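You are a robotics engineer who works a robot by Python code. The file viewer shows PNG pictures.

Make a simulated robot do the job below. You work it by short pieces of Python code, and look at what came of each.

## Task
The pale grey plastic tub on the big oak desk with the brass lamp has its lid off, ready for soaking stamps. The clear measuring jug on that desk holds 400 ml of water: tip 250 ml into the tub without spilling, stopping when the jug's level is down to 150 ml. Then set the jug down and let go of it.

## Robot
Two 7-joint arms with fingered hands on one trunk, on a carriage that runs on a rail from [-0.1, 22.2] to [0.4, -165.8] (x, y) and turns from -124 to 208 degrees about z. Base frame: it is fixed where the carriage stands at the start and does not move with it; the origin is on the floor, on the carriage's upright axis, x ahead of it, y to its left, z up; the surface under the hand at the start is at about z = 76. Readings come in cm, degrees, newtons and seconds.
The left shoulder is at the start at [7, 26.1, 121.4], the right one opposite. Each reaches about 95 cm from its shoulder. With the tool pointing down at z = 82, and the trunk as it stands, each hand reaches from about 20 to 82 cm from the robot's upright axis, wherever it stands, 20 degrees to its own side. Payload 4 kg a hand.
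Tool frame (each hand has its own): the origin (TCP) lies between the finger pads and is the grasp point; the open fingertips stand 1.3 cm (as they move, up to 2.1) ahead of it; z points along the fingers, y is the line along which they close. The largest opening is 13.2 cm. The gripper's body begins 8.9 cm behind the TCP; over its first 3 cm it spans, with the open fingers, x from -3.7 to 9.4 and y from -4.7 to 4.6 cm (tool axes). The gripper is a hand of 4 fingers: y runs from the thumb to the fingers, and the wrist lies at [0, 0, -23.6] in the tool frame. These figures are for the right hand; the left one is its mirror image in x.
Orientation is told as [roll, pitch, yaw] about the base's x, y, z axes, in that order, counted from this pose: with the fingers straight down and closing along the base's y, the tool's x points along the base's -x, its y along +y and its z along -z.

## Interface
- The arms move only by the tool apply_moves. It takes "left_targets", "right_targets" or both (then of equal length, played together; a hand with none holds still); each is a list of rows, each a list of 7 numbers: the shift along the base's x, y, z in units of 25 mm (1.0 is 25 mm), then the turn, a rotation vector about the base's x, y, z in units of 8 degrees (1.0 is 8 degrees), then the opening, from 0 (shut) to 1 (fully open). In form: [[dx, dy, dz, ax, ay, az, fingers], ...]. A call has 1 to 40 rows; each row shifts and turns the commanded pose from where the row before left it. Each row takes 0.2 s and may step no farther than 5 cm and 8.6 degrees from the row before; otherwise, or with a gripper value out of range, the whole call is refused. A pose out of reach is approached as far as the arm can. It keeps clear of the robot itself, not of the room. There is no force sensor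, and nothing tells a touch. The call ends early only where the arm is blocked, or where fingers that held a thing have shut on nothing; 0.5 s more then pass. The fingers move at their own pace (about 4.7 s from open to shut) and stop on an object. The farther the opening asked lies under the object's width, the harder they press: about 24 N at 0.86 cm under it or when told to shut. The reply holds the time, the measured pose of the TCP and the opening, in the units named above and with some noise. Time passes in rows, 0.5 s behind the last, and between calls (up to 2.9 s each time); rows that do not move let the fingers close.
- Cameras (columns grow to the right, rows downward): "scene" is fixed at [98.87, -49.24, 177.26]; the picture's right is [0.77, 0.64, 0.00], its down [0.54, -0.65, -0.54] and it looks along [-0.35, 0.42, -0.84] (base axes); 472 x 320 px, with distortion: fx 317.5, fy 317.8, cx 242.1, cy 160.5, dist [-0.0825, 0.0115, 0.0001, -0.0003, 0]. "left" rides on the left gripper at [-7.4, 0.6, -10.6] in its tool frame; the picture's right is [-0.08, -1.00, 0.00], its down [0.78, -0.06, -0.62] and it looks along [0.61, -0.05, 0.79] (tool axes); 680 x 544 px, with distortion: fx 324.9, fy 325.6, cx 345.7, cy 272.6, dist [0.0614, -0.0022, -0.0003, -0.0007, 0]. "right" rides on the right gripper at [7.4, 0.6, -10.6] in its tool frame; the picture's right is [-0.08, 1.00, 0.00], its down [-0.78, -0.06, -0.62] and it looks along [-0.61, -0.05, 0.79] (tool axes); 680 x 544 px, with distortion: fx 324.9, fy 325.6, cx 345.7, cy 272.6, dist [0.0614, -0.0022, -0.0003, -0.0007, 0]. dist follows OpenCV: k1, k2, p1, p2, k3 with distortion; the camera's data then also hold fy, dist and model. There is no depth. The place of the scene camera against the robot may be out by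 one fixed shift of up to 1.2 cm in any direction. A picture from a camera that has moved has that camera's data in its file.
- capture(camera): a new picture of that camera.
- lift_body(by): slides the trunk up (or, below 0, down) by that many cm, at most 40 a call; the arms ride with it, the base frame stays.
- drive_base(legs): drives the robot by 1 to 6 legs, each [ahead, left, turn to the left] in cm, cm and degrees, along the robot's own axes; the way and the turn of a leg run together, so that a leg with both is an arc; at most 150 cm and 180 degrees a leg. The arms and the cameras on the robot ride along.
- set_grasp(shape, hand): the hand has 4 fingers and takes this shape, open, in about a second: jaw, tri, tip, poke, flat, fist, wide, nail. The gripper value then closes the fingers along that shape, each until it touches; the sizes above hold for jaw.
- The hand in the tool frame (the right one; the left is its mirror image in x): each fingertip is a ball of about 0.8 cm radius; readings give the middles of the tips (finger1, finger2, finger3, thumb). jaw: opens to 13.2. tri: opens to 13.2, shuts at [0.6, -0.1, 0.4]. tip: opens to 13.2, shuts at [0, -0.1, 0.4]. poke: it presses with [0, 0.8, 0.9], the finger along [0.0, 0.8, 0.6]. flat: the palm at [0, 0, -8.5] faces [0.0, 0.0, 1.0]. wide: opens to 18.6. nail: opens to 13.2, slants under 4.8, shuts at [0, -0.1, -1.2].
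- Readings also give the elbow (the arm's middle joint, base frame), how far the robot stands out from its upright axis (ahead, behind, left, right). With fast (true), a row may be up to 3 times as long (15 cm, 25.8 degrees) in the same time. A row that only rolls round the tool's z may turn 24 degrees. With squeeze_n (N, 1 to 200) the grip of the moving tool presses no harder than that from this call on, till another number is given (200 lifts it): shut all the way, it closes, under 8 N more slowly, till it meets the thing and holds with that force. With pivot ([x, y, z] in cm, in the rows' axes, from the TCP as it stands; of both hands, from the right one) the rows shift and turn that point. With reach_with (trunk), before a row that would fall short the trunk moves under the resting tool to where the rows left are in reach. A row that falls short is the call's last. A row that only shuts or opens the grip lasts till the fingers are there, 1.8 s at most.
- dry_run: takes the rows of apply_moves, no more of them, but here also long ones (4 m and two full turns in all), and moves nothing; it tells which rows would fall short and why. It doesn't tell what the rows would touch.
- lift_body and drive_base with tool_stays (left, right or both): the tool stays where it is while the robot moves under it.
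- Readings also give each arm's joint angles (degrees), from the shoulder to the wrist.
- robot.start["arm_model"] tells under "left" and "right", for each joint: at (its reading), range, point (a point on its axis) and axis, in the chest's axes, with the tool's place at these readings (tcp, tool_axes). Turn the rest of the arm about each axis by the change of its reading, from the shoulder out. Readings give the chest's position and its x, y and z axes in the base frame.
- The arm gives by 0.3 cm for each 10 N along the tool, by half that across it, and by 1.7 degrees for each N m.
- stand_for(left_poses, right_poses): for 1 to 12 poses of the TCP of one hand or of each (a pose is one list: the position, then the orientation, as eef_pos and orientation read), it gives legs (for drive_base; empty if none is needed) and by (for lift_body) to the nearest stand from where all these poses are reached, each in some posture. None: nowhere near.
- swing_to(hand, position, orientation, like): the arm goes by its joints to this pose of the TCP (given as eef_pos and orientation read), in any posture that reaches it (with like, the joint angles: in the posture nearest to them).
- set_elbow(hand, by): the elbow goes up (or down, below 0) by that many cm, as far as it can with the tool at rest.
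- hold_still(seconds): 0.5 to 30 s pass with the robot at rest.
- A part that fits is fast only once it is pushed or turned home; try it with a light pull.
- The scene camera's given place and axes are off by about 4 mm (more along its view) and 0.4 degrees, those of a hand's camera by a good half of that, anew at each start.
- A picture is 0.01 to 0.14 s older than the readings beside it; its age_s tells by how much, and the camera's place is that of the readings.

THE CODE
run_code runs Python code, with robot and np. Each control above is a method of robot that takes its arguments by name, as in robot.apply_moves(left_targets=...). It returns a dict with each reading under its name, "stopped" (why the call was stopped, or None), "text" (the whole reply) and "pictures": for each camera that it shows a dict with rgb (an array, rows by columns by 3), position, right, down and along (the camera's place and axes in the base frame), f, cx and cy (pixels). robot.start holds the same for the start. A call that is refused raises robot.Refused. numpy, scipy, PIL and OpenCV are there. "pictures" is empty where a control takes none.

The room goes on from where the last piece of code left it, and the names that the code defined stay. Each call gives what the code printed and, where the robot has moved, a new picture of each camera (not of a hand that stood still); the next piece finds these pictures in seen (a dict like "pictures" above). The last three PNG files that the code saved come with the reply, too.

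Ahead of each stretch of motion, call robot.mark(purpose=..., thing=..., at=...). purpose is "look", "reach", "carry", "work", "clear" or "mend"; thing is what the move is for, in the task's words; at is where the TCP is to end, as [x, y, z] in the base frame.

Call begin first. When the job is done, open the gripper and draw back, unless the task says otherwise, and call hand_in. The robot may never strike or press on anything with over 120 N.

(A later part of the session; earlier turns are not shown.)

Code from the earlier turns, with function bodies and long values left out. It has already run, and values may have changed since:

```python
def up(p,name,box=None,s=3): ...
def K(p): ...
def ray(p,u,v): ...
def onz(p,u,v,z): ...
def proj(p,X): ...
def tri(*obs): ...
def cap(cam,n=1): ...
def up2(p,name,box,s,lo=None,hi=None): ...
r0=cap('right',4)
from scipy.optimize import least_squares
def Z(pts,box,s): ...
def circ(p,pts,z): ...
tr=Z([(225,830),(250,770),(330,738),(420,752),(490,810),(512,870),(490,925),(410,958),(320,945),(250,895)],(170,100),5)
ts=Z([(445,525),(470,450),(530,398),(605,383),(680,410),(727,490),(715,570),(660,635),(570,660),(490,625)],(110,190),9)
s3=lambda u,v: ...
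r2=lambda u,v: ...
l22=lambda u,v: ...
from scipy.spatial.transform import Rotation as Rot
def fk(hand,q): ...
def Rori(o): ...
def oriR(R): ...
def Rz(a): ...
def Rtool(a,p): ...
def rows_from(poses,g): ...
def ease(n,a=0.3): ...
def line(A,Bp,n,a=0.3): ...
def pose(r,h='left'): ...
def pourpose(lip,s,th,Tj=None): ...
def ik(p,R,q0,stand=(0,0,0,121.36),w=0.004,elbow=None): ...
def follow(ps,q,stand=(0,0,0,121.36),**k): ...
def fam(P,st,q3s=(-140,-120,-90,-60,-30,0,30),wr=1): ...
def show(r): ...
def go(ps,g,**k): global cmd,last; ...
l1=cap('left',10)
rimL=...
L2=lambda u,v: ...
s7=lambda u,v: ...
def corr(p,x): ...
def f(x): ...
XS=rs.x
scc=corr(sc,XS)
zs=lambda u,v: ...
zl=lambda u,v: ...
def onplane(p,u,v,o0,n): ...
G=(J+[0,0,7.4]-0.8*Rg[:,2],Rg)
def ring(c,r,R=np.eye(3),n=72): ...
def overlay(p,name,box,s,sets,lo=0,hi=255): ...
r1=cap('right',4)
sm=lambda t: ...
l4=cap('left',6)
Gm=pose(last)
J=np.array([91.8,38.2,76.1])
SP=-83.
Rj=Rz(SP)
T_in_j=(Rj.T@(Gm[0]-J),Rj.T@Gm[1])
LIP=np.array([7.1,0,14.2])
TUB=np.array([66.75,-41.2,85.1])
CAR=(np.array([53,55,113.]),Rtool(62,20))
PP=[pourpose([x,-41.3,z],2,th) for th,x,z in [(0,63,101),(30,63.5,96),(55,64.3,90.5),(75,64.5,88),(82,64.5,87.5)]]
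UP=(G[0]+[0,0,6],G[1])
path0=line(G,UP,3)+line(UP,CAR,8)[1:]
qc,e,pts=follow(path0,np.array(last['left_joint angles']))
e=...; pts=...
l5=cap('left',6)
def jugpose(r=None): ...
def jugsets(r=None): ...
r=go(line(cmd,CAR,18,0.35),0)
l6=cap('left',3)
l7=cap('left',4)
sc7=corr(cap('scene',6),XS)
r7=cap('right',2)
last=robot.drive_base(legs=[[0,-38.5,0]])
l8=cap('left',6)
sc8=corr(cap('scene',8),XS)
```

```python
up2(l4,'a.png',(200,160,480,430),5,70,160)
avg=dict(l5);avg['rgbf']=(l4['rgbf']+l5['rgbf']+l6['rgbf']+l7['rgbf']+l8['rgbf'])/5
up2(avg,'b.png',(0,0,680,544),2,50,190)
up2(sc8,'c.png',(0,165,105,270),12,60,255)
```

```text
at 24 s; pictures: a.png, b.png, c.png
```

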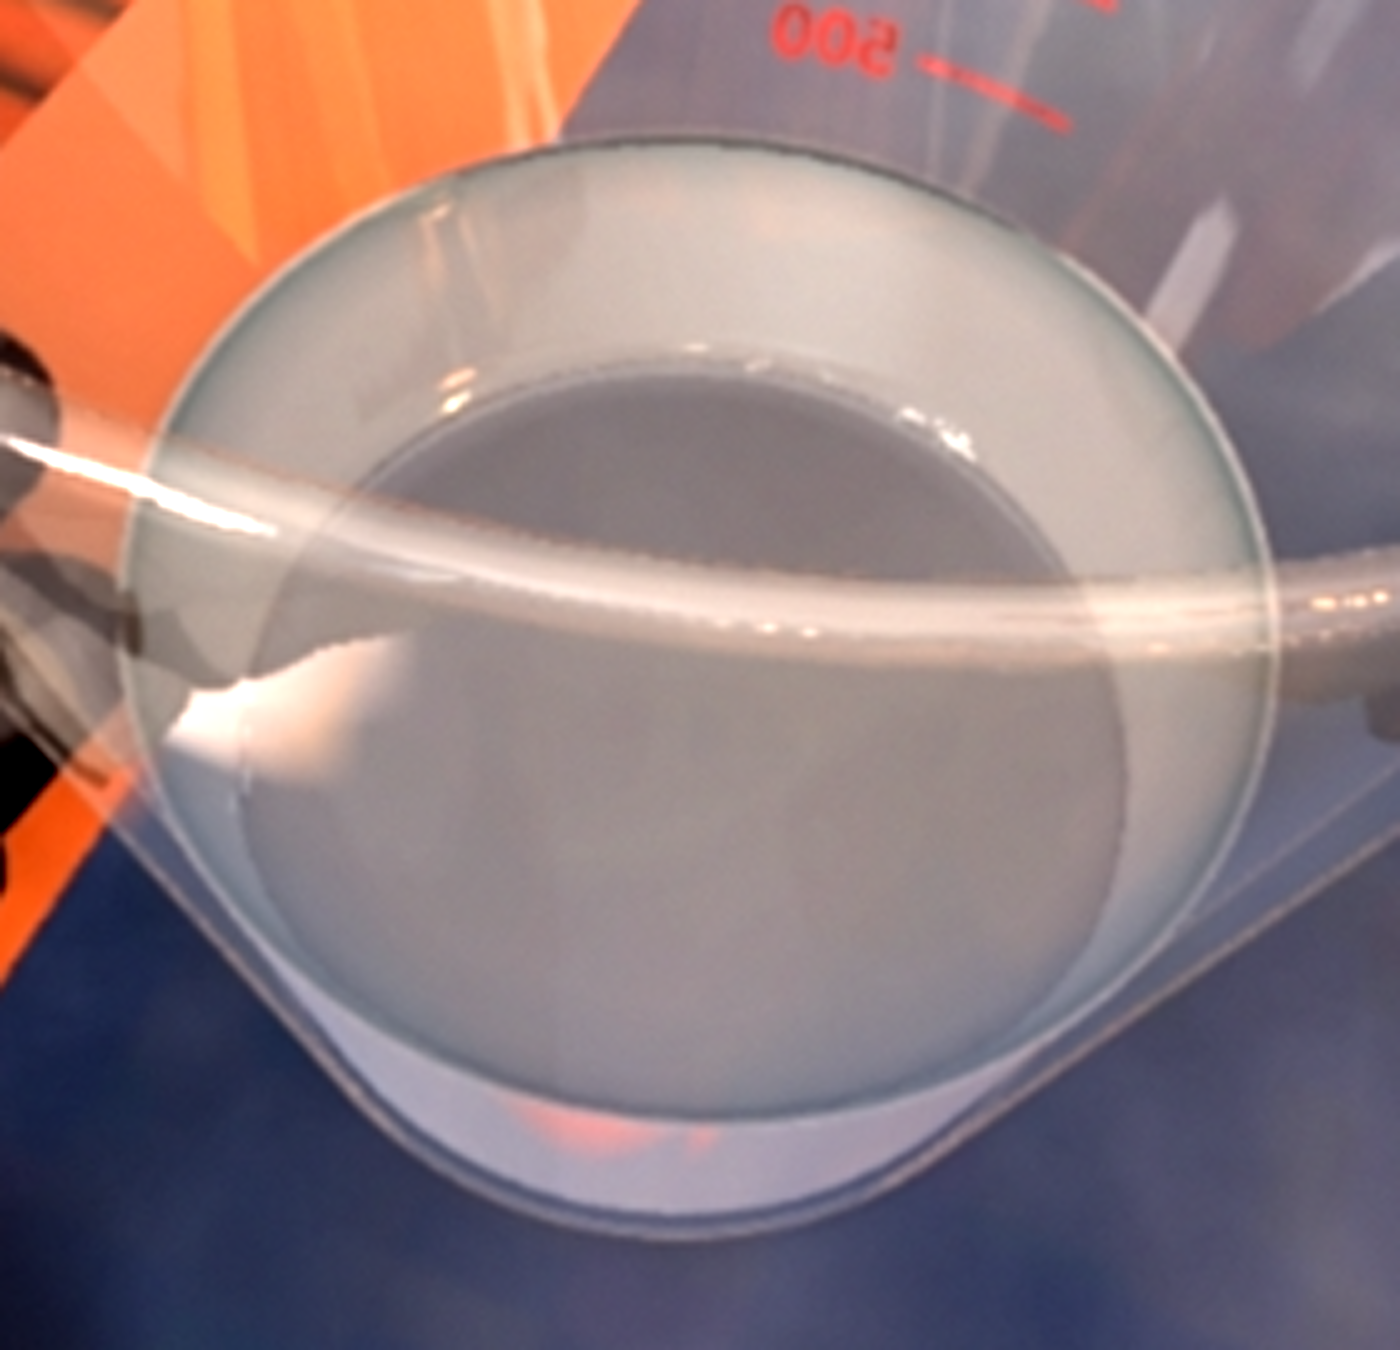

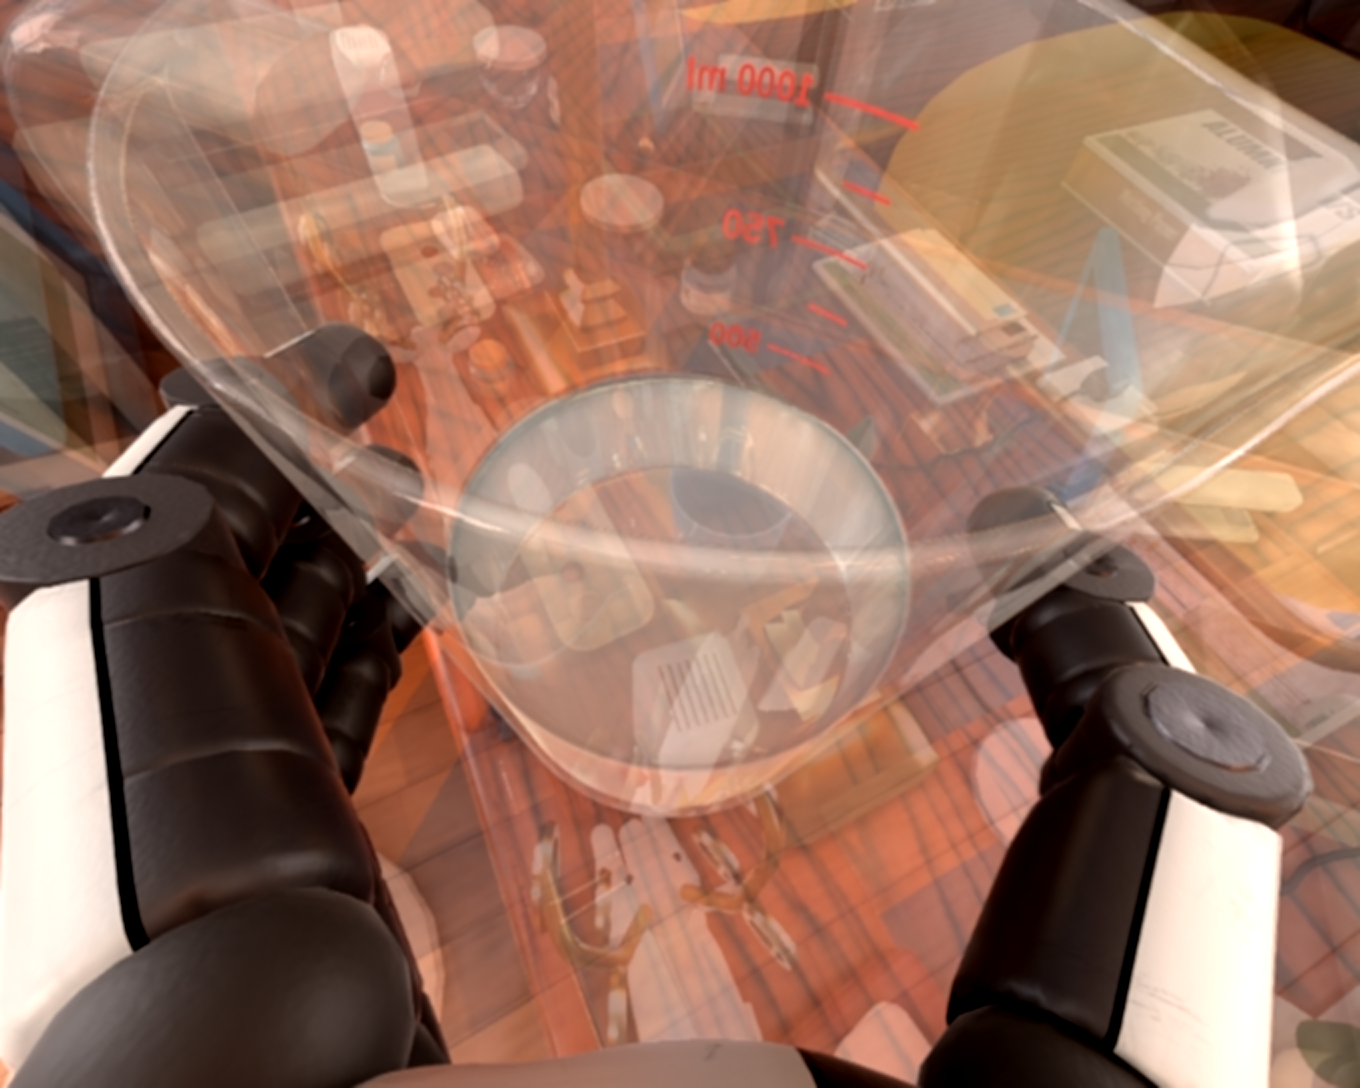

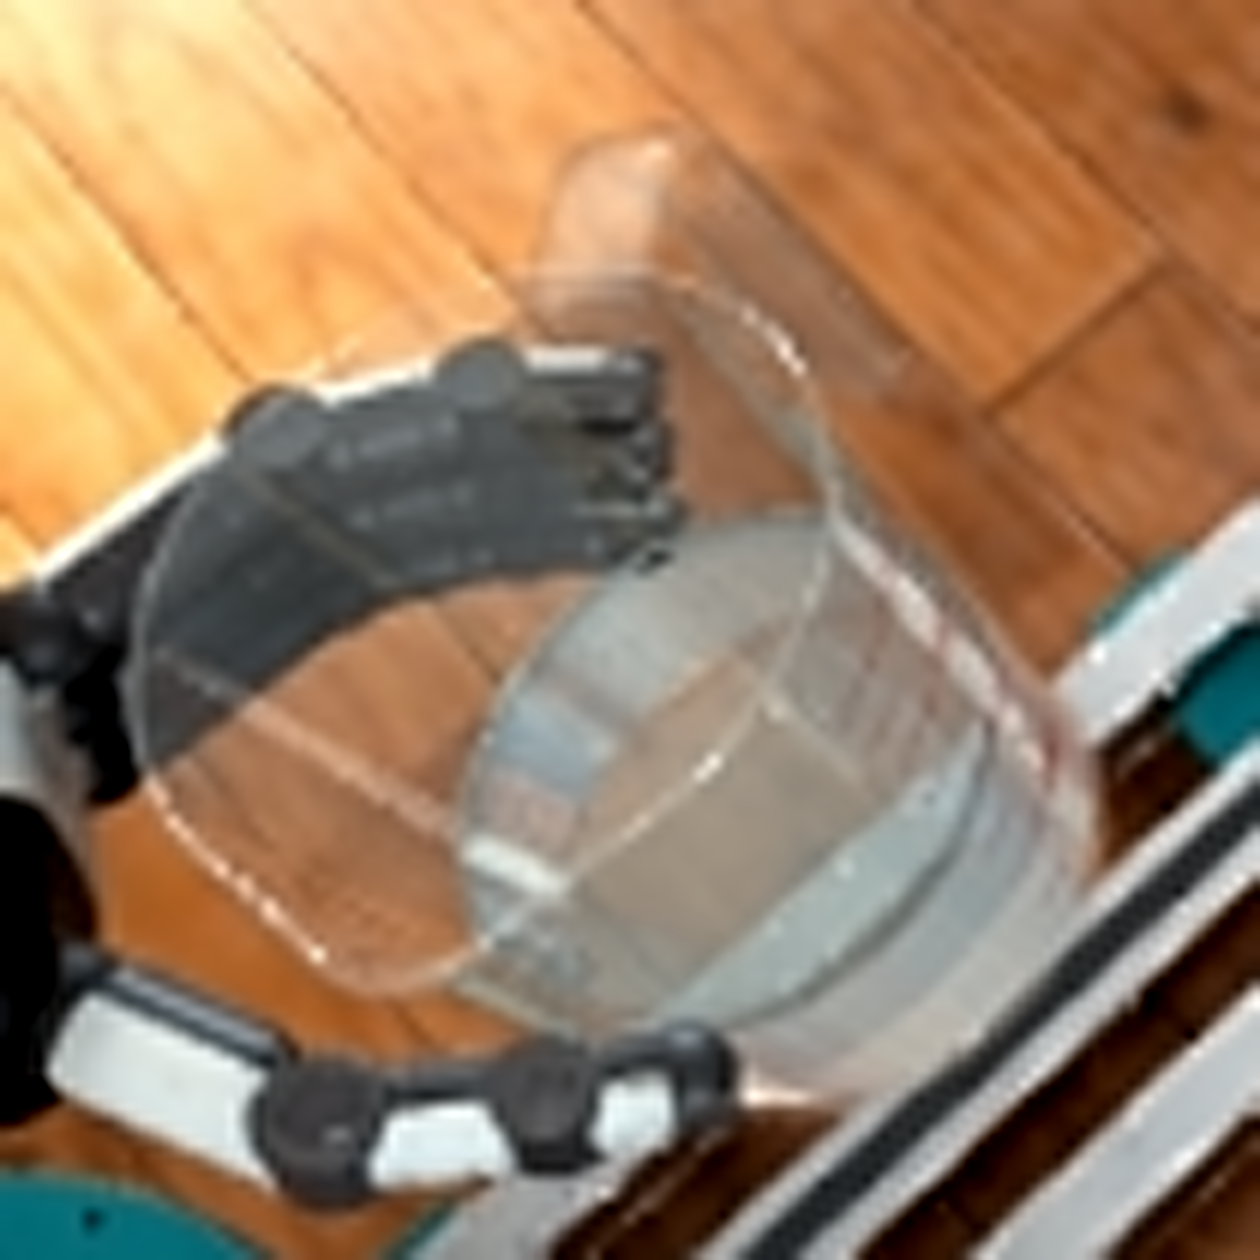

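```python
B=(200,160)
w4=Z([(120,600),(150,462),(215,345),(300,255),(420,182),(560,142),(680,133),(800,145),(940,188),(1060,255),(1170,355),(1245,480),(1276,620),(1262,760),(1195,910),(1080,1022),(920,1098),(740,1121),(560,1100),(400,1040),(280,960),(170,820),(130,710)],B,5)
b4=Z([(380,1088),(470,1160),(570,1200),(680,1214),(790,1200),(880,1165),(960,1115)],B,5)
rim4=Z([(107,190),(115,110),(150,45),(125,265),(190,352),(400,488),(600,545),(800,568),(950,560),(1100,520)],(0,0),2)
mk={1000:(873,110),875:(866,193),750:(830,251),625:(827,314),500:(798,357)}
cam4=dict(l4)
def vol(h,r0,k): r=r0+k*h;return np.pi*h/3*(r0*r0+r0*r+r*r)
from scipy.optimize import brentq
hv=lambda V,r0,k:brentq(lambda h:vol(h,r0,k)-V,0,30)
def f(x):
    c=x[:3];r0,k,H=x[3:6];res=[]
    def cr(pts,h,r,w):
        for u,v in pts:
            X=onz(cam4,u,v,c[2]+h);res.append((np.linalg.norm(X[:2]-c[:2])-r)*w)
    h=hv(400,r0,k)+0.05;cr(w4,h,r0+k*h,1/0.03)
    cr(b4,0.1,r0,1/0.08)
    cr(rim4,H,r0+k*H+0.1,1/0.05)
    for V,uv in mk.items():
        h=hv(V,r0,k);cr(Z([uv],(0,0),2),h,r0+k*h+0.2,1/0.08)
    res.append((r0+k*H+0.1-5.9)/0.1)
    return res
rs=least_squares(f,[91.8,38.2,76.3,4.75,0.07,14.1]);print(rs.x,rs.x[4],np.round(rs.fun,1))
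JC=rs.x[:3];jr0,jk,jH=rs.x[3:6]
print('h400',hv(400,jr0,jk),'h150',hv(150,jr0,jk),'rim inner',jr0+jk*jH,'full',vol(jH,jr0,jk))
for V,uv in mk.items():
    X=onz(cam4,*Z([uv],(0,0),2)[0],JC[2]+hv(V,jr0,jk))-JC;print(V,np.degrees(np.arctan2(X[1],X[0])))
# rim outline in polar form from several views
def polar(p,pts,z,c,a0=0):
    X=np.array([onz(p,u,v,z)[:2] for u,v in pts])-c;return [(round(np.degrees(np.arctan2(y,x))-a0),round(float(np.hypot(x,y)),2)) for x,y in X]
sp1=Z([(790,617),(900,600),(1000,572),(1100,542),(1160,520),(1190,498),(1192,465),(1165,410),(1120,345),(1080,285),(1030,235)],(250,60),6)
c1=circ(l1,rimL[:8]+rimL[10:15],90.45);print(c1);print(polar(l1,sp1,90.45,c1[0][:2]))
o8,R8=jugpose();z8=o8[2]+14.35
rm8=Z([(130,690),(150,590),(225,465),(350,340),(500,278),(620,272),(740,305),(800,370),(835,480),(810,610),(765,700)],(0,165),12)
sp8=Z([(165,815),(220,870),(275,915),(320,957),(355,985),(400,990),(450,968),(500,928),(570,875),(640,825),(710,765)],(0,165),12)
c8=circ(sc8,rm8,z8);print(c8,o8);print(polar(sc8,sp8,z8,c8[0][:2],42.1))
print('handle',polar(sc8,Z([(620,160),(590,290)],(0,165),12),z8-1.2,c8[0][:2],42.1))
```

```text
[91.56 38.25 76.4   4.78  0.07 14.04] 0.06945021705670355 [ 0.2 -0.6 -0.5  0.8  1.5  0.4 -0.3 -0.7 -1.1 -0.8  0.3  0.4 -0.2 -0.1
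  1.2  1.1  0.3 -1.5 -1.9 -1.3  0.   0.6  0.4  0.1  0.7  0.7  0.6  0.5
  0.3  0.7  0.1 -0.1 -0.2  0.8  0.6  0.2 -0.6 -0.2  0.3  0.2 -0.  -0.2
  0.   0.2  0.5 -0.4]
h400 5.166333623230151 h150 2.026133781376322 rim inner 5.758807216005564 full 1228.9259535544033
1000 -9.178982208840317
875 -12.76258791351761
750 -9.091311406816272
625 -12.856519474465124
500 -8.949435948814777
(array([91.94, 38.15,  6.  ]), np.float64(0.07))
[(-142, 5.83), (-127, 5.8), (-113, 5.93), (-99, 6.41), (-91, 6.83), (-86, 7.01), (-80, 6.87), (-71, 6.38), (-58, 5.84), (-44, 5.66), (-31, 5.55)]
(array([ 53.25, -57.78,   5.93]), np.float64(0.05)) [ 53.53 -57.82 105.5 ]
[(-137, 5.94), (-122, 5.87), (-108, 6.07), (-98, 6.54), (-92, 6.95), (-85, 7.06), (-79, 6.82), (-72, 6.36), (-61, 5.95), (-48, 5.84), (-35, 5.86)]
handle [(94, 8.81), (94, 6.14)]
at 24 s; pictures: none, as the robot has not moved
```

```python
SP=-86.;Rj=Rz(SP)
Rcam=lambda p:np.stack([p['right'],p['down'],p['along']],1)
# jug (inner bottom centre) in the left camera frame
JinC=(Rcam(cam4).T@(JC-cam4['position']),Rcam(cam4).T@Rj)
def jug_from_cam(p): return p['position']+Rcam(p)@JinC[0],Rcam(p)@JinC[1]
J=np.array([91.72,38.2,76.15])
T_in_j=(Rj.T@(np.array([91.16,38.0,83.62])-J),Rj.T@Gm[1]); LIP=np.array([7.05,0,14.3])
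zz=(np.arange(400)+.5)/400*jH
def Vplane(n,d):  # volume with n.x<d in jug frame
    rr=jr0+jk*zz;s=np.hypot(n[0],n[1])+1e-9;t=np.clip((d-n[2]*zz)/s/rr,-1,1)
    return float(np.sum(rr*rr*(np.pi-np.arccos(t)+t*np.sqrt(1-t*t)))*jH/400)
def Vth(th,r,z):
    n=np.array([-np.sin(np.radians(th)),0,np.cos(np.radians(th))]);return Vplane(n,n@[r,0,z])
for th in range(48,82,2): print(th,[round(Vth(th,r,z)) for r,z in [(6.95,jH),(5.76,jH),(5.58,jH-2.8)]])
# tub again from 3 views
print([ (z,circ(r0,tr,z)[0],circ(scc,ts,z)[0]) for z in (84.5,85,85.5)])
up2(r1,'a.png',(160,120,400,390),5,0,255)
R5=lambda u,v:(r0,*Z([(u,v)],(170,100),5)[0])
print('tail',tri((scc,*Z([(333,200)],(110,190),9)[0]),R5(338,290)),'toy',tri((scc,*Z([(400,475)],(110,190),9)[0]),R5(275,560)))
```

```text
48 [517, 633, 408]
50 [471, 594, 375]
52 [423, 553, 342]
54 [376, 509, 310]
56 [331, 464, 279]
58 [287, 419, 250]
60 [245, 375, 222]
62 [207, 333, 196]
64 [170, 292, 171]
66 [137, 253, 147]
68 [107, 216, 125]
70 [79, 181, 104]
72 [55, 149, 85]
74 [35, 118, 67]
76 [19, 90, 51]
78 [7, 65, 36]
80 [1, 42, 24]
[(84.5, array([ 67.42, -41.49,   4.65]), array([ 66.43, -41.13,   4.71])), (85, array([ 67.05, -41.27,   4.6 ]), array([ 66.61, -41.18,   4.68])), (85.5, array([ 66.68, -41.04,   4.55]), array([ 66.79, -41.23,   4.66]))]
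tail (array([ 49.95, -38.42,  81.58]), [0.21, 0.21]) toy (array([ 58.77, -43.62,  79.82]), [0.28, 0.28])
at 24 s; pictures: a.png
```

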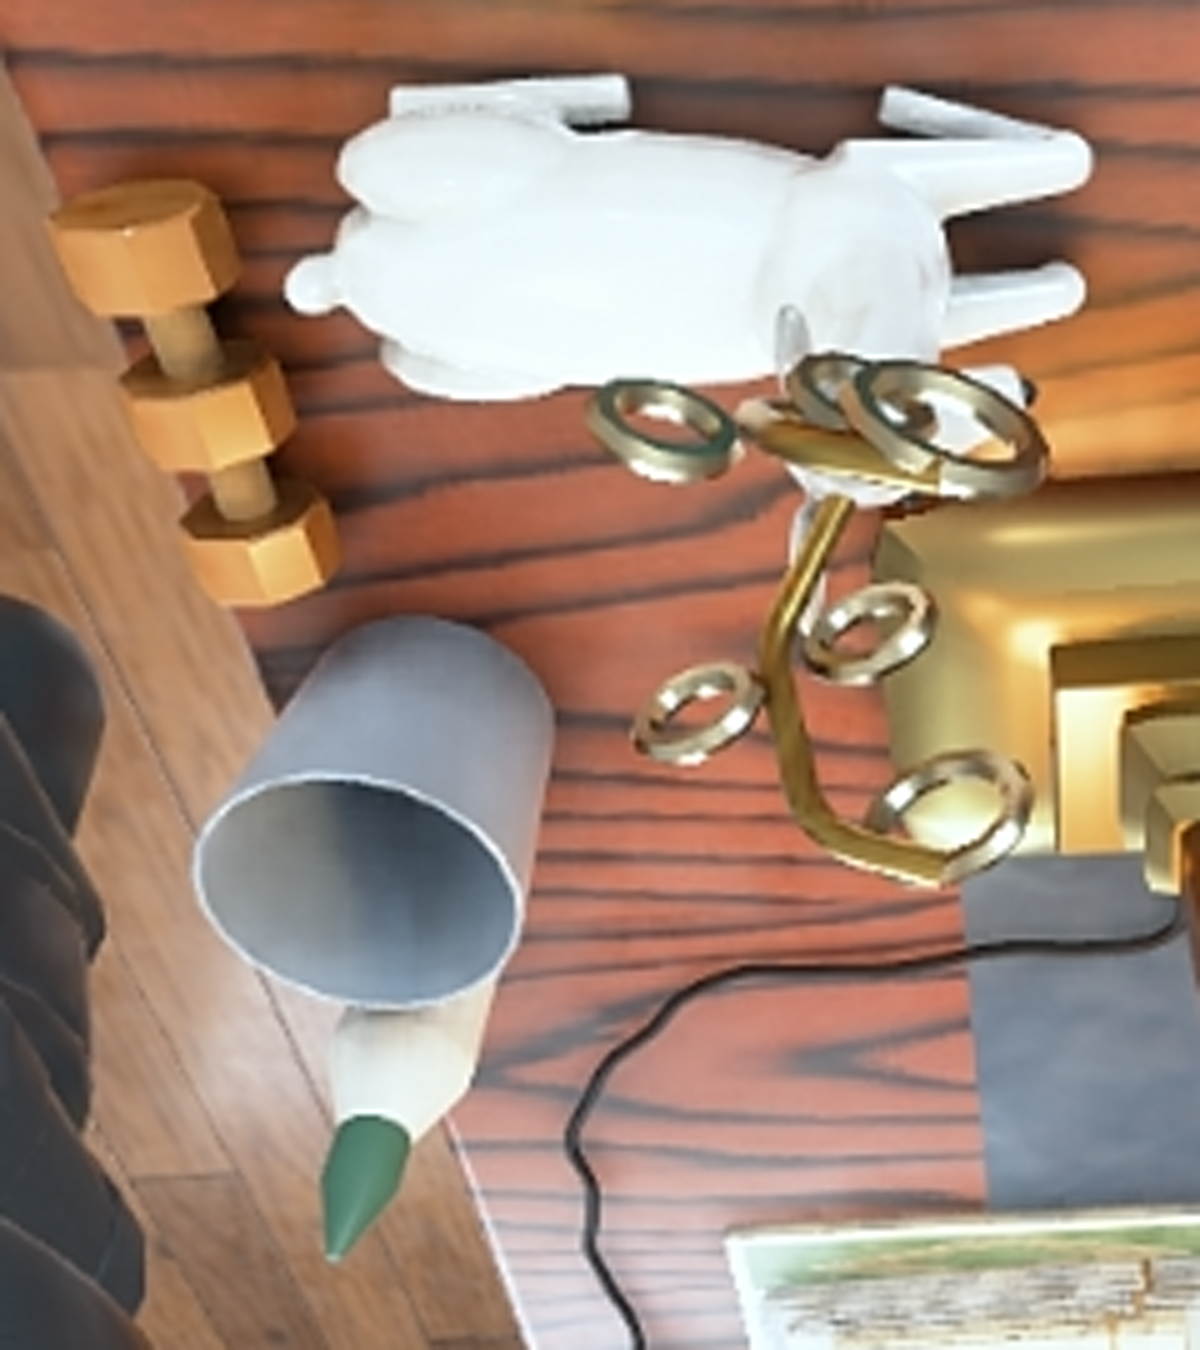

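```python
TUB=np.array([66.8,-41.15,85.35])
ph=np.radians(np.arange(0,360,6));JP=[]
for z in np.linspace(0,14.3,20):
    a=(ph+np.pi)%(2*np.pi)-np.pi
    r=5.0+0.07*z+1.2*np.exp(-(a/0.3)**2)*max(0,(z-11)/3.3)
    JP+=list(np.stack([r*np.cos(ph),r*np.sin(ph),z+0*ph],1))
for r in (1,2,3,4):JP+=list(np.stack([r*np.cos(ph),r*np.sin(ph),0*ph],1))
JP=np.array(JP)
HS=[([0,-6.5,.44],.9),([0,-6.6,-2.2],1.3),([0,-6.1,-5.3],1.5),([0,-3.5,-9.5],1.5),([0,0,-11],5),([0,0,-17],4),([0,0,-23.6],6),([-7.9,.6,-11],2.5)]
def seg(X,a,b):
    a=np.array(a,float);b=np.array(b,float);t=np.clip((X-a)@(b-a)/((b-a)@(b-a)),0,1);return np.linalg.norm(X-a-t[:,None]*(b-a),axis=1)
OB={'tub':lambda X:np.hypot(np.linalg.norm(X[:,:2]-TUB[:2],axis=1)-4.6,np.maximum(0,X[:,2]-TUB[2])),
'toy':lambda X:seg(X,[49,-43.4,78],[59.5,-43.4,78])-2.1,
'deer':lambda X:np.min([seg(X,[50.2,-34.8,79.6],[50.2,-25,79.6])-3.3,seg(X,[50,-38.4,81.6],[50,-37,81])-.7,seg(X,[47,-27.5,95],[54,-27.5,95])-1.8],0),
'glue':lambda X:np.minimum(seg(X,[76.8,-43.4,76],[76.8,-43.4,85])-3,seg(X,[76.8,-43.4,85],[76.8,-43.4,89.5])-1.2)}
def clear(P):
    p,R=P;Rj=R@T_in_j[1].T;o=p-Rj@T_in_j[0];X=o+JP@Rj.T;H=np.array([p+R@h for h,_ in HS]);hr=np.array([r for _,r in HS])
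    return {k:round(float(min(f(X).min(),(f(H)-hr).min())),1) for k,f in OB.items()}
SH=2.
def lipat(th): return np.array([np.interp(th,[0,30,48,75],[62.5,63.8,65.0,65.2]),-41.25,np.interp(th,[0,25,40,48,55,62,70,80],[103,96.5,93,91.1,89.6,88.4,87.8,87.6])])
PT=lambda th:pourpose(lipat(th),SH,th)
for th in (0,25,40,48,53,58,62,66,72): print(th,clear(PT(th)))
cur=(np.array([53.1,-58.5,113.0]),CAR[1])
def inpath(n,th1):
    out=[];l0_=cur[0]+cur[1]@T_in_j[1].T@(LIP-T_in_j[0]);s0=62-19.7+SP
    R00=pourpose(l0_,s0,0)[1];err=Rot.from_matrix(cur[1]@R00.T).as_rotvec()
    for t in ease(n,0.3):
        th=th1*sm((t-0.25)/0.75)**1.0;h=sm(t/0.85)
        R=Rot.from_rotvec(err*(1-t)).as_matrix()@pourpose(l0_,s0+(SH-s0)*h,th)[1]
        p=cur[0]+(PT(th1)[0]-cur[0])*np.array([t,1-(1-min(t,1))**1.4,t])
        out.append((p,R))
    return out
pin=inpath(22,46)
print([min(clear(P).values()) for P in pin])
full=pin+[PT(t) for t in range(48,76,3)]
print(robot.dry_run(left_targets=rows_from(full,0))['text'])
q=np.array(last['left_joint angles'])
for i,P in enumerate(full):
    q,e,pts=ik(*P,q,(0.2,-113.5,0,114.4))
    if i%4==0:print(q.round(),round(e,2),pts[3],pts[5])
```

```text
0 {'tub': 3.8, 'toy': 8.6, 'deer': 6.5, 'glue': 13.6}
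25 {'tub': 4.5, 'toy': 4.4, 'deer': 3.7, 'glue': 12.0}
40 {'tub': 2.1, 'toy': 3.4, 'deer': 2.8, 'glue': 11.2}
48 {'tub': 1.1, 'toy': 3.1, 'deer': 2.5, 'glue': 10.3}
53 {'tub': 1.0, 'toy': 3.1, 'deer': 2.1, 'glue': 9.8}
58 {'tub': 0.9, 'toy': 3.3, 'deer': 2.1, 'glue': 9.5}
62 {'tub': 1.0, 'toy': 3.5, 'deer': 2.2, 'glue': 9.3}
66 {'tub': 1.1, 'toy': 4.2, 'deer': 2.7, 'glue': 8.7}
72 {'tub': 1.2, 'toy': 4.6, 'deer': 3.7, 'glue': 7.9}
[23.4, 23.3, 22.7, 21.8, 20.6, 19.3, 17.8, 16.3, 14.8, 13.4, 12.0, 10.7, 9.7, 8.9, 8.5, 8.1, 6.3, 4.8, 3.5, 2.5, 1.8, 1.5, 1.3]
every row is in reach
left fingertips at the last pose, as now bent (base frame): [[57.2, -42.4, 99.2], [55.2, -43.3, 98.3], [53.3, -44.1, 97.3], [58.4, -39.9, 86.5]]
[ 130.   69. -115.  120. -142.  111.    3.] 0.0 [ 20.11 -53.53 123.57] [ 42.67 -78.1  121.08]
[ 128.   71. -117.  119. -145.  109.    4.] 0.0 [ 19.55 -53.03 122.38] [ 43.52 -76.12 118.92]
[ 121.   67. -119.  107. -146.  111.   11.] 0.0 [ 22.58 -54.12 121.74] [ 48.95 -73.27 114.09]
[ 111.   54. -126.   82. -139.  115.   10.] 0.0 [ 30.2  -58.76 121.36] [ 58.39 -69.83 107.24]
[  97.   42. -129.   53. -134.  114.   -7.] 0.0 [ 36.37 -64.09 116.23] [ 65.03 -65.08  99.13]
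[  89.   38. -129.   40. -135.  109.  -16.] 0.0 [ 38.15 -66.57 111.91] [ 65.98 -63.21  93.78]
[  86.   35. -130.   35. -135.  108.  -21.] 0.0 [ 38.81 -67.86 110.3 ] [ 66.34 -63.1   92.02]
[  82.   31. -131.   28. -137.  107.  -34.] 0.0 [ 39.65 -69.96 108.03] [ 66.74 -63.09  89.74]
[  81.   29. -134.   23. -139.  106.  -47.] 0.0 [ 40.16 -71.47 106.8 ] [ 67.1  -63.08  88.9 ]
at 24 s; pictures: scene
```

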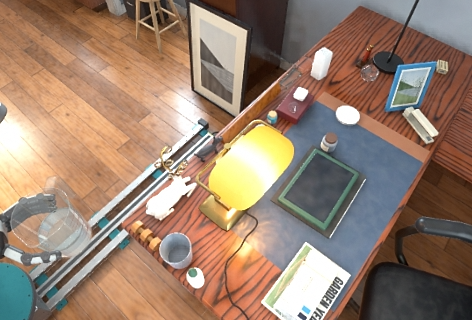

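```python
def lipat(th): return np.array([np.interp(th,[0,30,48,75],[62.5,63.8,64.9,65.1]),-41.25,0.7+np.interp(th,[0,25,40,48,55,62,70,80],[103,96.5,93,91.1,89.6,88.4,87.8,87.6])])
print([clear(PT(t))['tub'] for t in (45,50,55,60,65,70)])
pin=inpath(24,45)
robot.mark(purpose='carry',thing='clear measuring jug',at=[float(x) for x in pin[-1][0]])
r=go(pin,0);print(pin[-1][0],oriR(pin[-1][1]))
def waterline(p,V):
    o,R=jug_from_cam(p);n=R[2];d=brentq(lambda d:Vplane(n,d)-V,-8,20);out=[]
    for a in np.radians(np.arange(0,360,4)):
        c=n[0]*np.cos(a)+n[1]*np.sin(a);z=(d-jr0*c)/(n[2]+jk*c)
        if 0<=z<=jH: out.append([(jr0+jk*z)*np.cos(a),(jr0+jk*z)*np.sin(a),z])
    s=np.hypot(n[0],n[1])
    if abs(d/s)<jr0:
        e=np.array([n[0],n[1],0])/s;w=np.sqrt(jr0**2-(d/s)**2)
        for t in np.linspace(-w,w,25): out.append(e*d/s+t*np.array([-e[1],e[0],0]))
    return o+np.array(out)@R.T
def state():
    o,R=jugpose();print('tilt',np.degrees(np.arccos(R[2,2])).round(2),'side',np.degrees(np.arcsin(R[2,1])).round(2),'lip',o+R@LIP)
def look(Vs,n=4):
    global L,SC
    L=cap('left',n);SC=corr(cap('scene',6),XS);state()
    cols=[(0,255,255),(0,255,0),(255,255,0),(0,0,255)]
    o,R=jugpose()
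    ws=[(waterline(L,V),c) for V,c in zip(Vs,cols)]
    overlay(SC,'a.png',(90,175,220,290),9,ws[:1]+[(ring(TUB,4.6,n=24),(255,0,0)),(o+R@LIP,(255,0,255))])
    overlay(L,'b.png',(0,0,680,544),2,ws+[(ring(TUB,4.6),(255,0,0))])
look([400])
```

```text
[2.1, 1.6, 1.4, 1.3, 1.3, 1.5]
None t 28.6 [55.15, -42.03, 92.37] [83.9, -47.2, 31.8] w 10.62 
 q [89.4, 38.2, -128.7, 40.7, -134.8, 109.0, -14.8] elbow [37.95, -66.21, 112.21] base [0.17, -113.64, -0.0] [0.19, -113.39, 114.39]
[ 55.04 -42.16  92.55] [ 84.47 -46.84  31.38]
tilt 44.5 side -0.16 lip [ 64.83 -41.12  92.41]
at 29 s; pictures: scene, left, a.png, b.png
```

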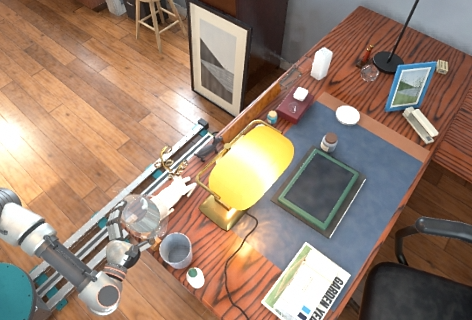

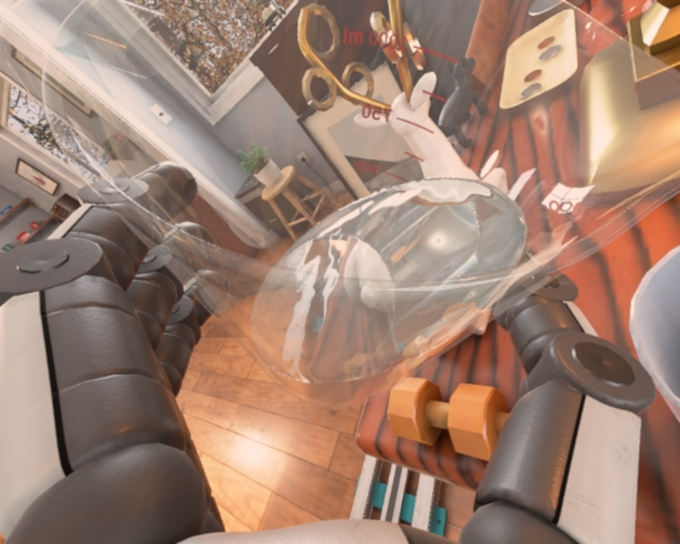

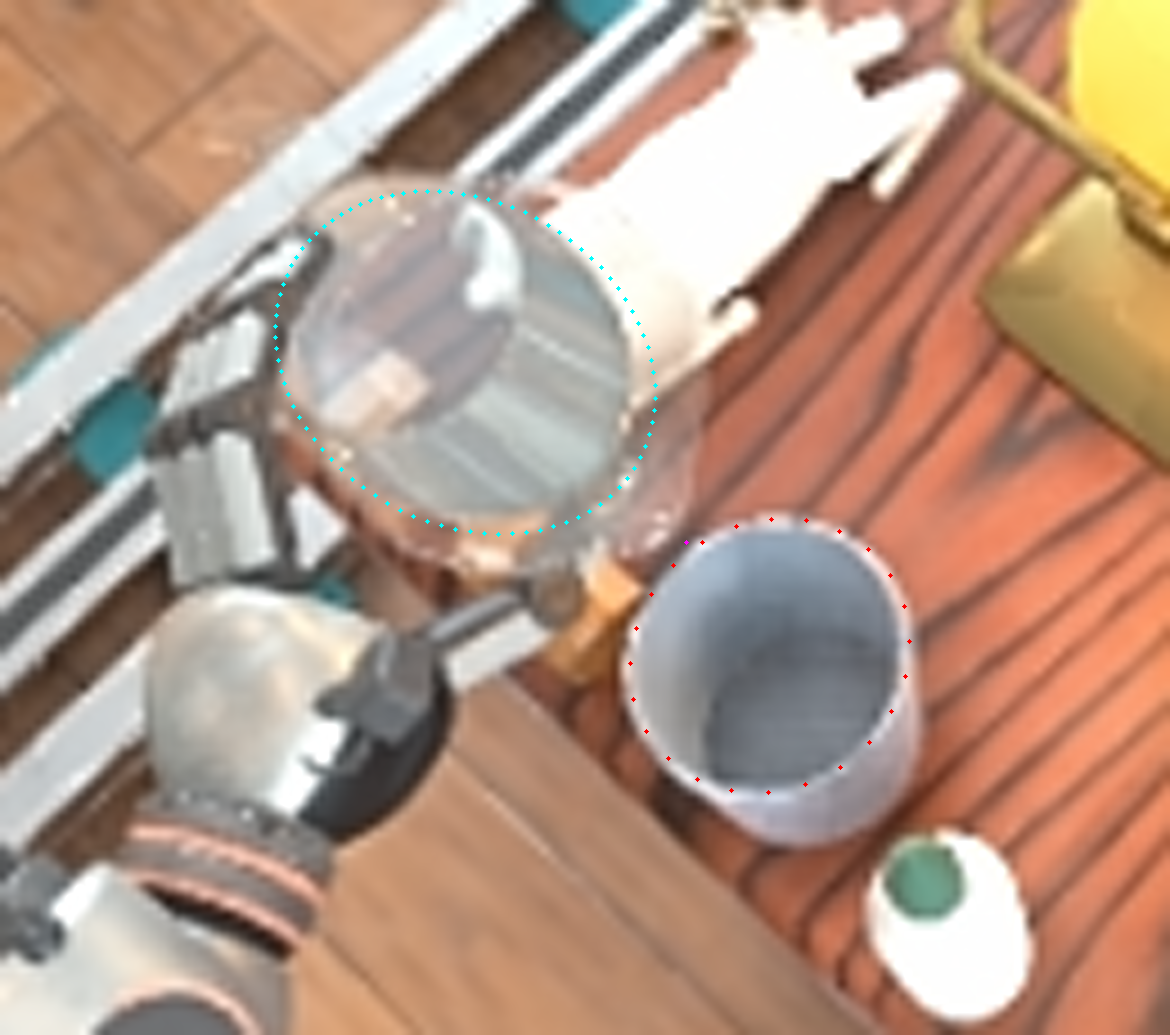

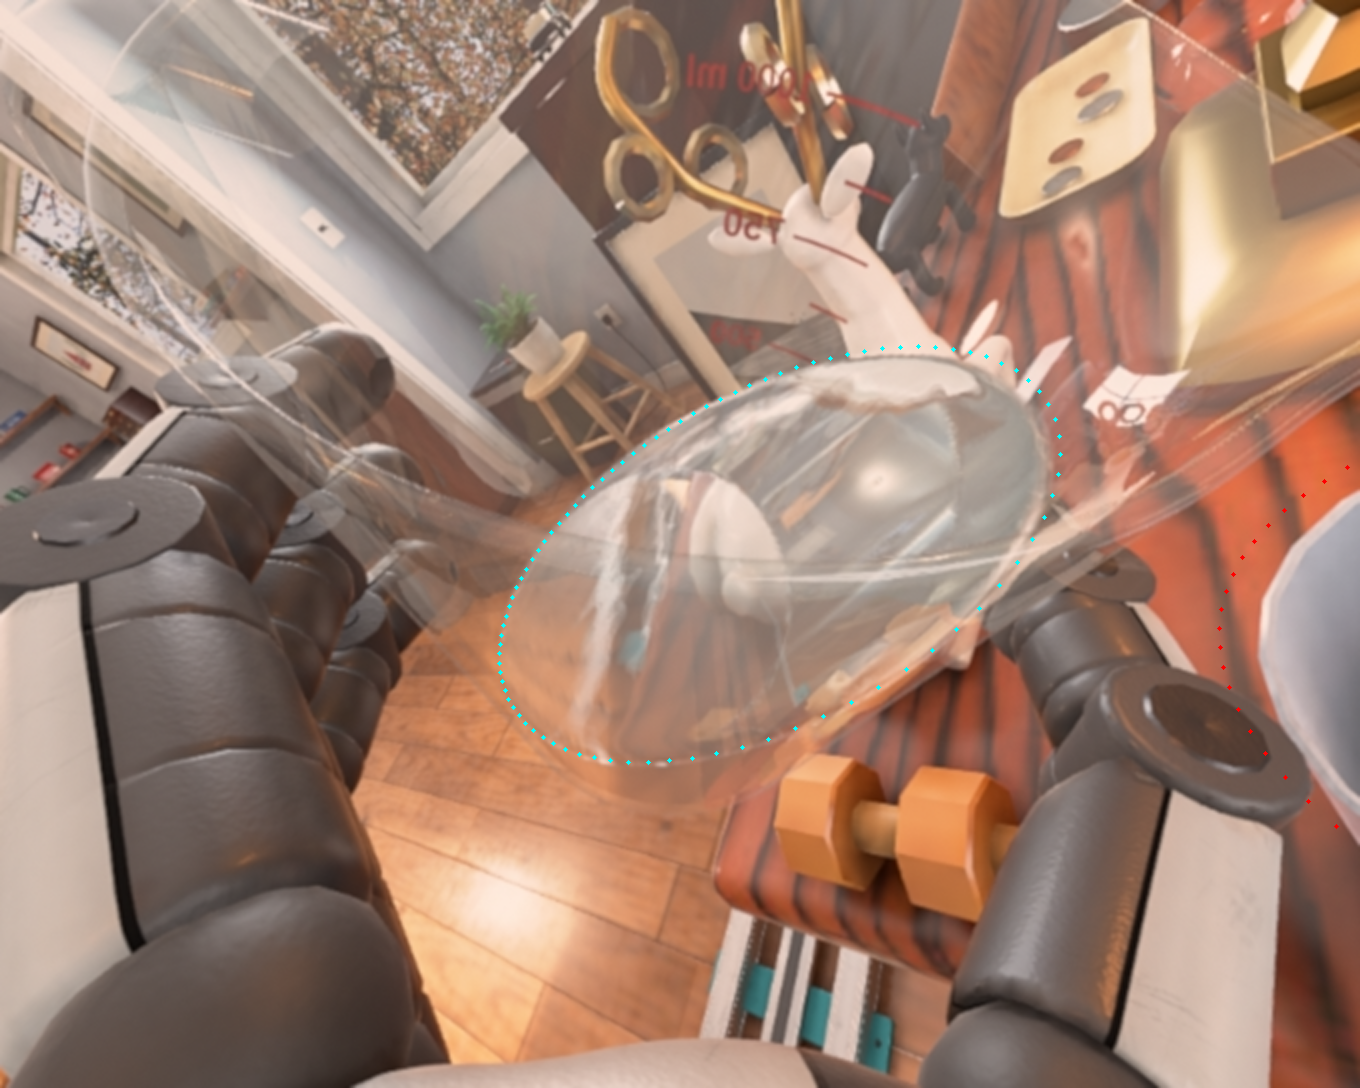

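```python
L45=cap('left',8);S45=corr(cap('scene',10),XS);last45=last
up2(L45,'a.png',(230,150,560,420),4,70,230)
up2(S45,'b.png',(110,180,200,275),13,40,255)
tl=Z([(1358,492),(1310,527),(1275,575),(1260,645),(1278,715),(1320,790),(1355,835)],(0,0),2)
for z in (84.5,85,85.5):
    X=np.array([onz(L45,u,v,z)[:2] for u,v in tl]);r=least_squares(lambda c:np.linalg.norm(X-c,axis=1)-4.68,[67,-41]);print(z,r.x,r.fun.std())
```

```text
84.5 [ 67.24 -41.  ] 0.07523916487283652
85 [ 67.31 -41.29] 0.05640194003967377
85.5 [ 67.38 -41.58] 0.04090053899776563
at 29 s; pictures: a.png, b.png
```

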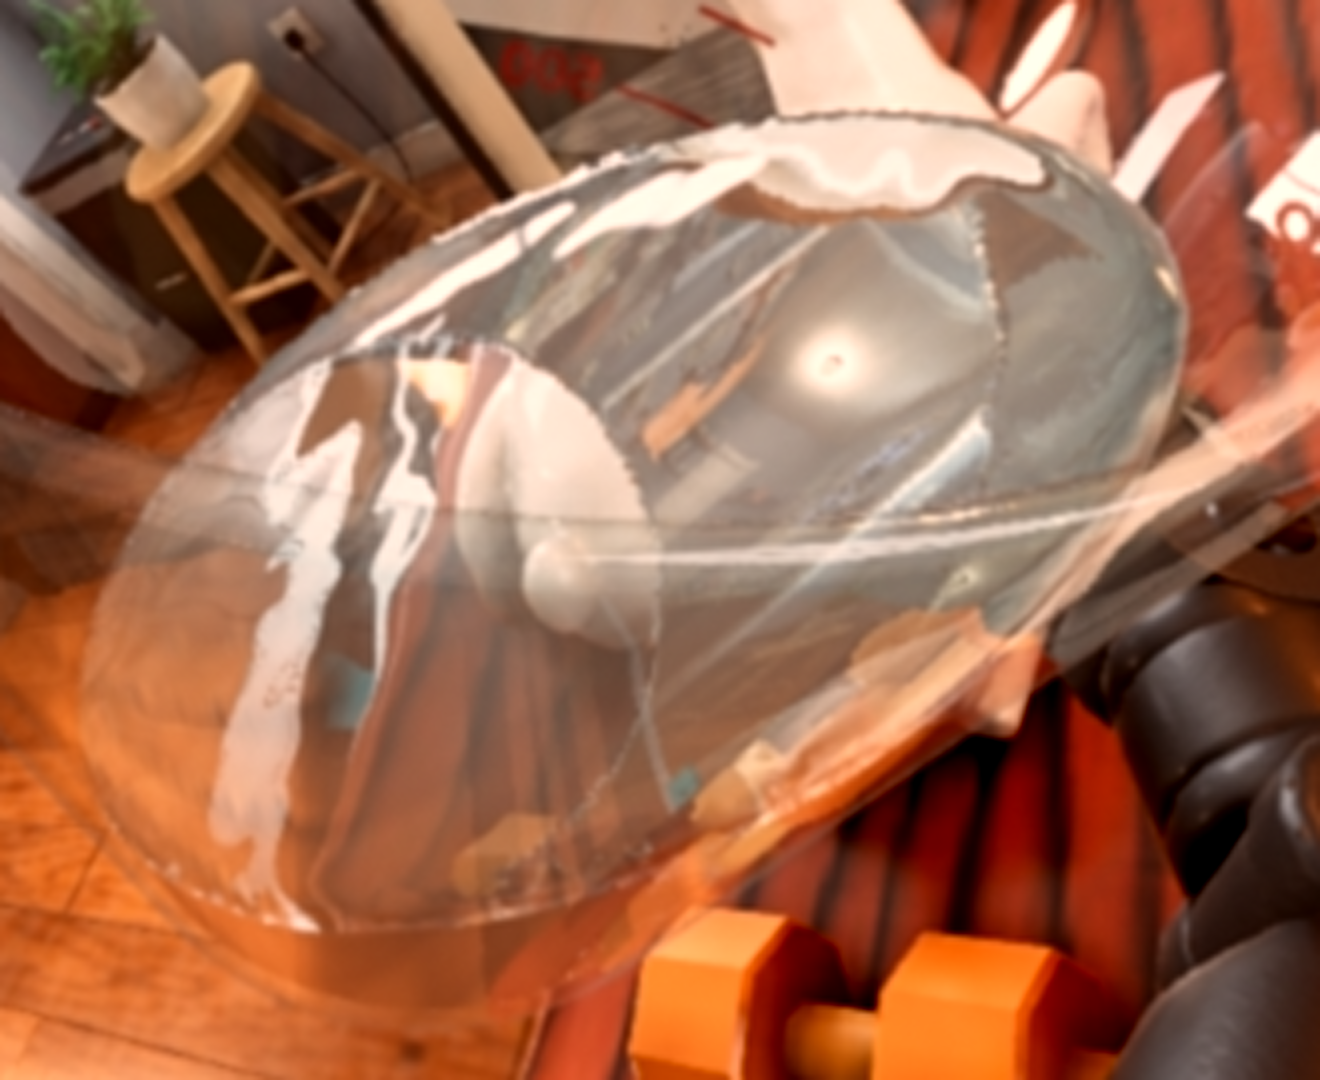

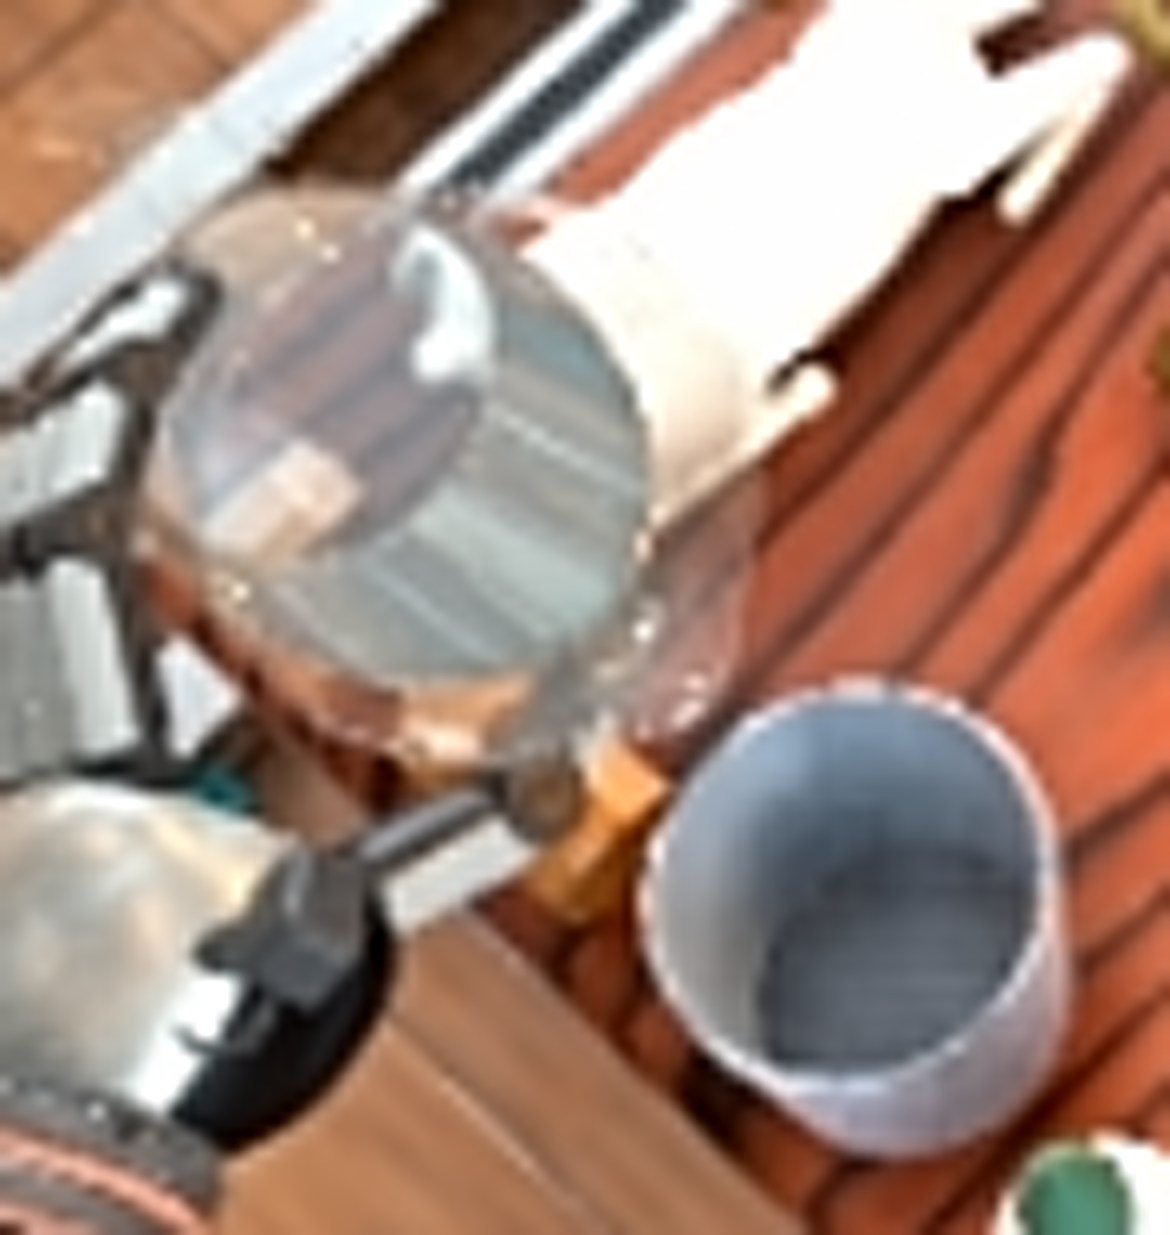

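```python
def fitwater(p,pts,bottom=(),verbose=True):
    o,R=jug_from_cam(p);n0=R[2]
    O=R.T@(p['position']-o);D=np.array([R.T@ray(p,u,v)[1] for u,v in pts]);DB=np.array([R.T@ray(p,u,v)[1] for u,v in bottom]).reshape(-1,3)
    out=[]
    for sn,sr in [(0.01,0.001),(0.01,1),(5,0.001),(5,1)]:
        def nn(x): return Rot.from_rotvec(np.radians([x[1]*n0[2],x[2],-x[1]*n0[0]])).apply(n0)
        def f(x):
            n=nn(x);X=O+D*((x[0]-O@n)/(D@n))[:,None];XB=O+DB*((x[0]-O@n)/(DB@n))[:,None]
            return np.r_[(np.hypot(X[:,0],X[:,1])-(jr0+x[3]+jk*X[:,2]))/0.04,XB[:,2]/0.1,x[1]/sn,x[2]/sn,x[3]/sr]
        d0=brentq(lambda d:Vplane(n0,d)-280,-8,20)
        r=least_squares(f,[d0,0,0,0]);n=nn(r.x);V=Vplane(n,r.x[0]);out.append(V)
        if verbose: print('V %.0f'%V,'par',r.x,'rms %.2f'%r.fun.std(),'tilt %.1f'%np.degrees(np.arccos(n[2])),'head tip %.2f rim %.2f'%(r.x[0]-n@[6.95,0,jH],r.x[0]-n@[5.76,0,jH]))
    return out
w45=Z([(82,700),(100,590),(165,472),(260,372),(350,292),(440,235),(560,180),(680,140),(780,118),(880,113),(990,124),(1090,170),(1160,240),(1186,320),(1175,410),(1140,480),(1060,595),(660,850),(540,905),(420,928),(320,930),(210,900),(120,830)],(230,150),4)
fitwater(L45,w45);fitwater(l4,w4)
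```

```text
V 401 par [ 3.57  0.    0.02 -0.  ] rms 3.56 tilt 44.6 head tip -1.56 rim -2.39
V 403 par [ 3.58 -0.    0.02 -0.02] rms 3.55 tilt 44.6 head tip -1.54 rim -2.38
V 399 par [3.67 0.01 1.82 0.  ] rms 1.39 tilt 42.7 head tip -1.92 rim -2.73
V 398 par [3.67 0.02 1.84 0.01] rms 1.39 tilt 42.7 head tip -1.93 rim -2.74
V 405 par [ 5.22 -0.    0.   -0.  ] rms 0.61 tilt 0.3 head tip -8.82 rim -8.82
V 405 par [ 5.22 -0.    0.   -0.01] rms 0.61 tilt 0.3 head tip -8.82 rim -8.82
V 406 par [ 5.24 -0.48  0.03 -0.  ] rms 0.56 tilt 0.6 head tip -8.80 rim -8.80
V 407 par [ 5.25 -0.5   0.03 -0.01] rms 0.55 tilt 0.6 head tip -8.79 rim -8.79
at 29 s; pictures: none, as the robot has not moved
```

```python
TUB=np.array([67.25,-41.25,85.15])
def lipat(th): return np.array([np.interp(th,[0,30,45,50,75],[62.5,63.8,64.72,65.4,65.55]),-41.3,0.7+np.interp(th,[0,25,40,48,55,62,70,80],[103,96.5,93,91.1,89.6,88.4,87.8,87.6])])
ths=[45.4,46.2,47.2,48.2,49.1,49.9,50.6,51.2,51.7]+list(np.arange(52.1,60.11,0.4))
print([min(clear(PT(t)).values()) for t in ths[::4]])
robot.mark(purpose='work',thing='tip 250 ml of water from the jug into the tub',at=[float(x) for x in PT(65)[0]])
r=go([cmd]+[PT(t) for t in ths],0);TH=ths[-1]
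look([400,250,150])
```

```text
[2.4, 1.8, 1.6, 1.5, 1.5, 1.4, 1.4, 1.3]
None t 35.5 [56.16, -42.02, 91.88] [92.8, -33.4, 26.1] w 10.62 
 q [83.8, 32.2, -130.9, 29.2, -136.4, 107.4, -31.4] elbow [39.5, -69.25, 108.88] base [0.17, -113.64, -0.0] [0.27, -113.38, 114.54]
tilt 59.85 side -0.31 lip [ 65.5  -41.11  89.35]
at 37 s; pictures: scene, left, a.png, b.png
```

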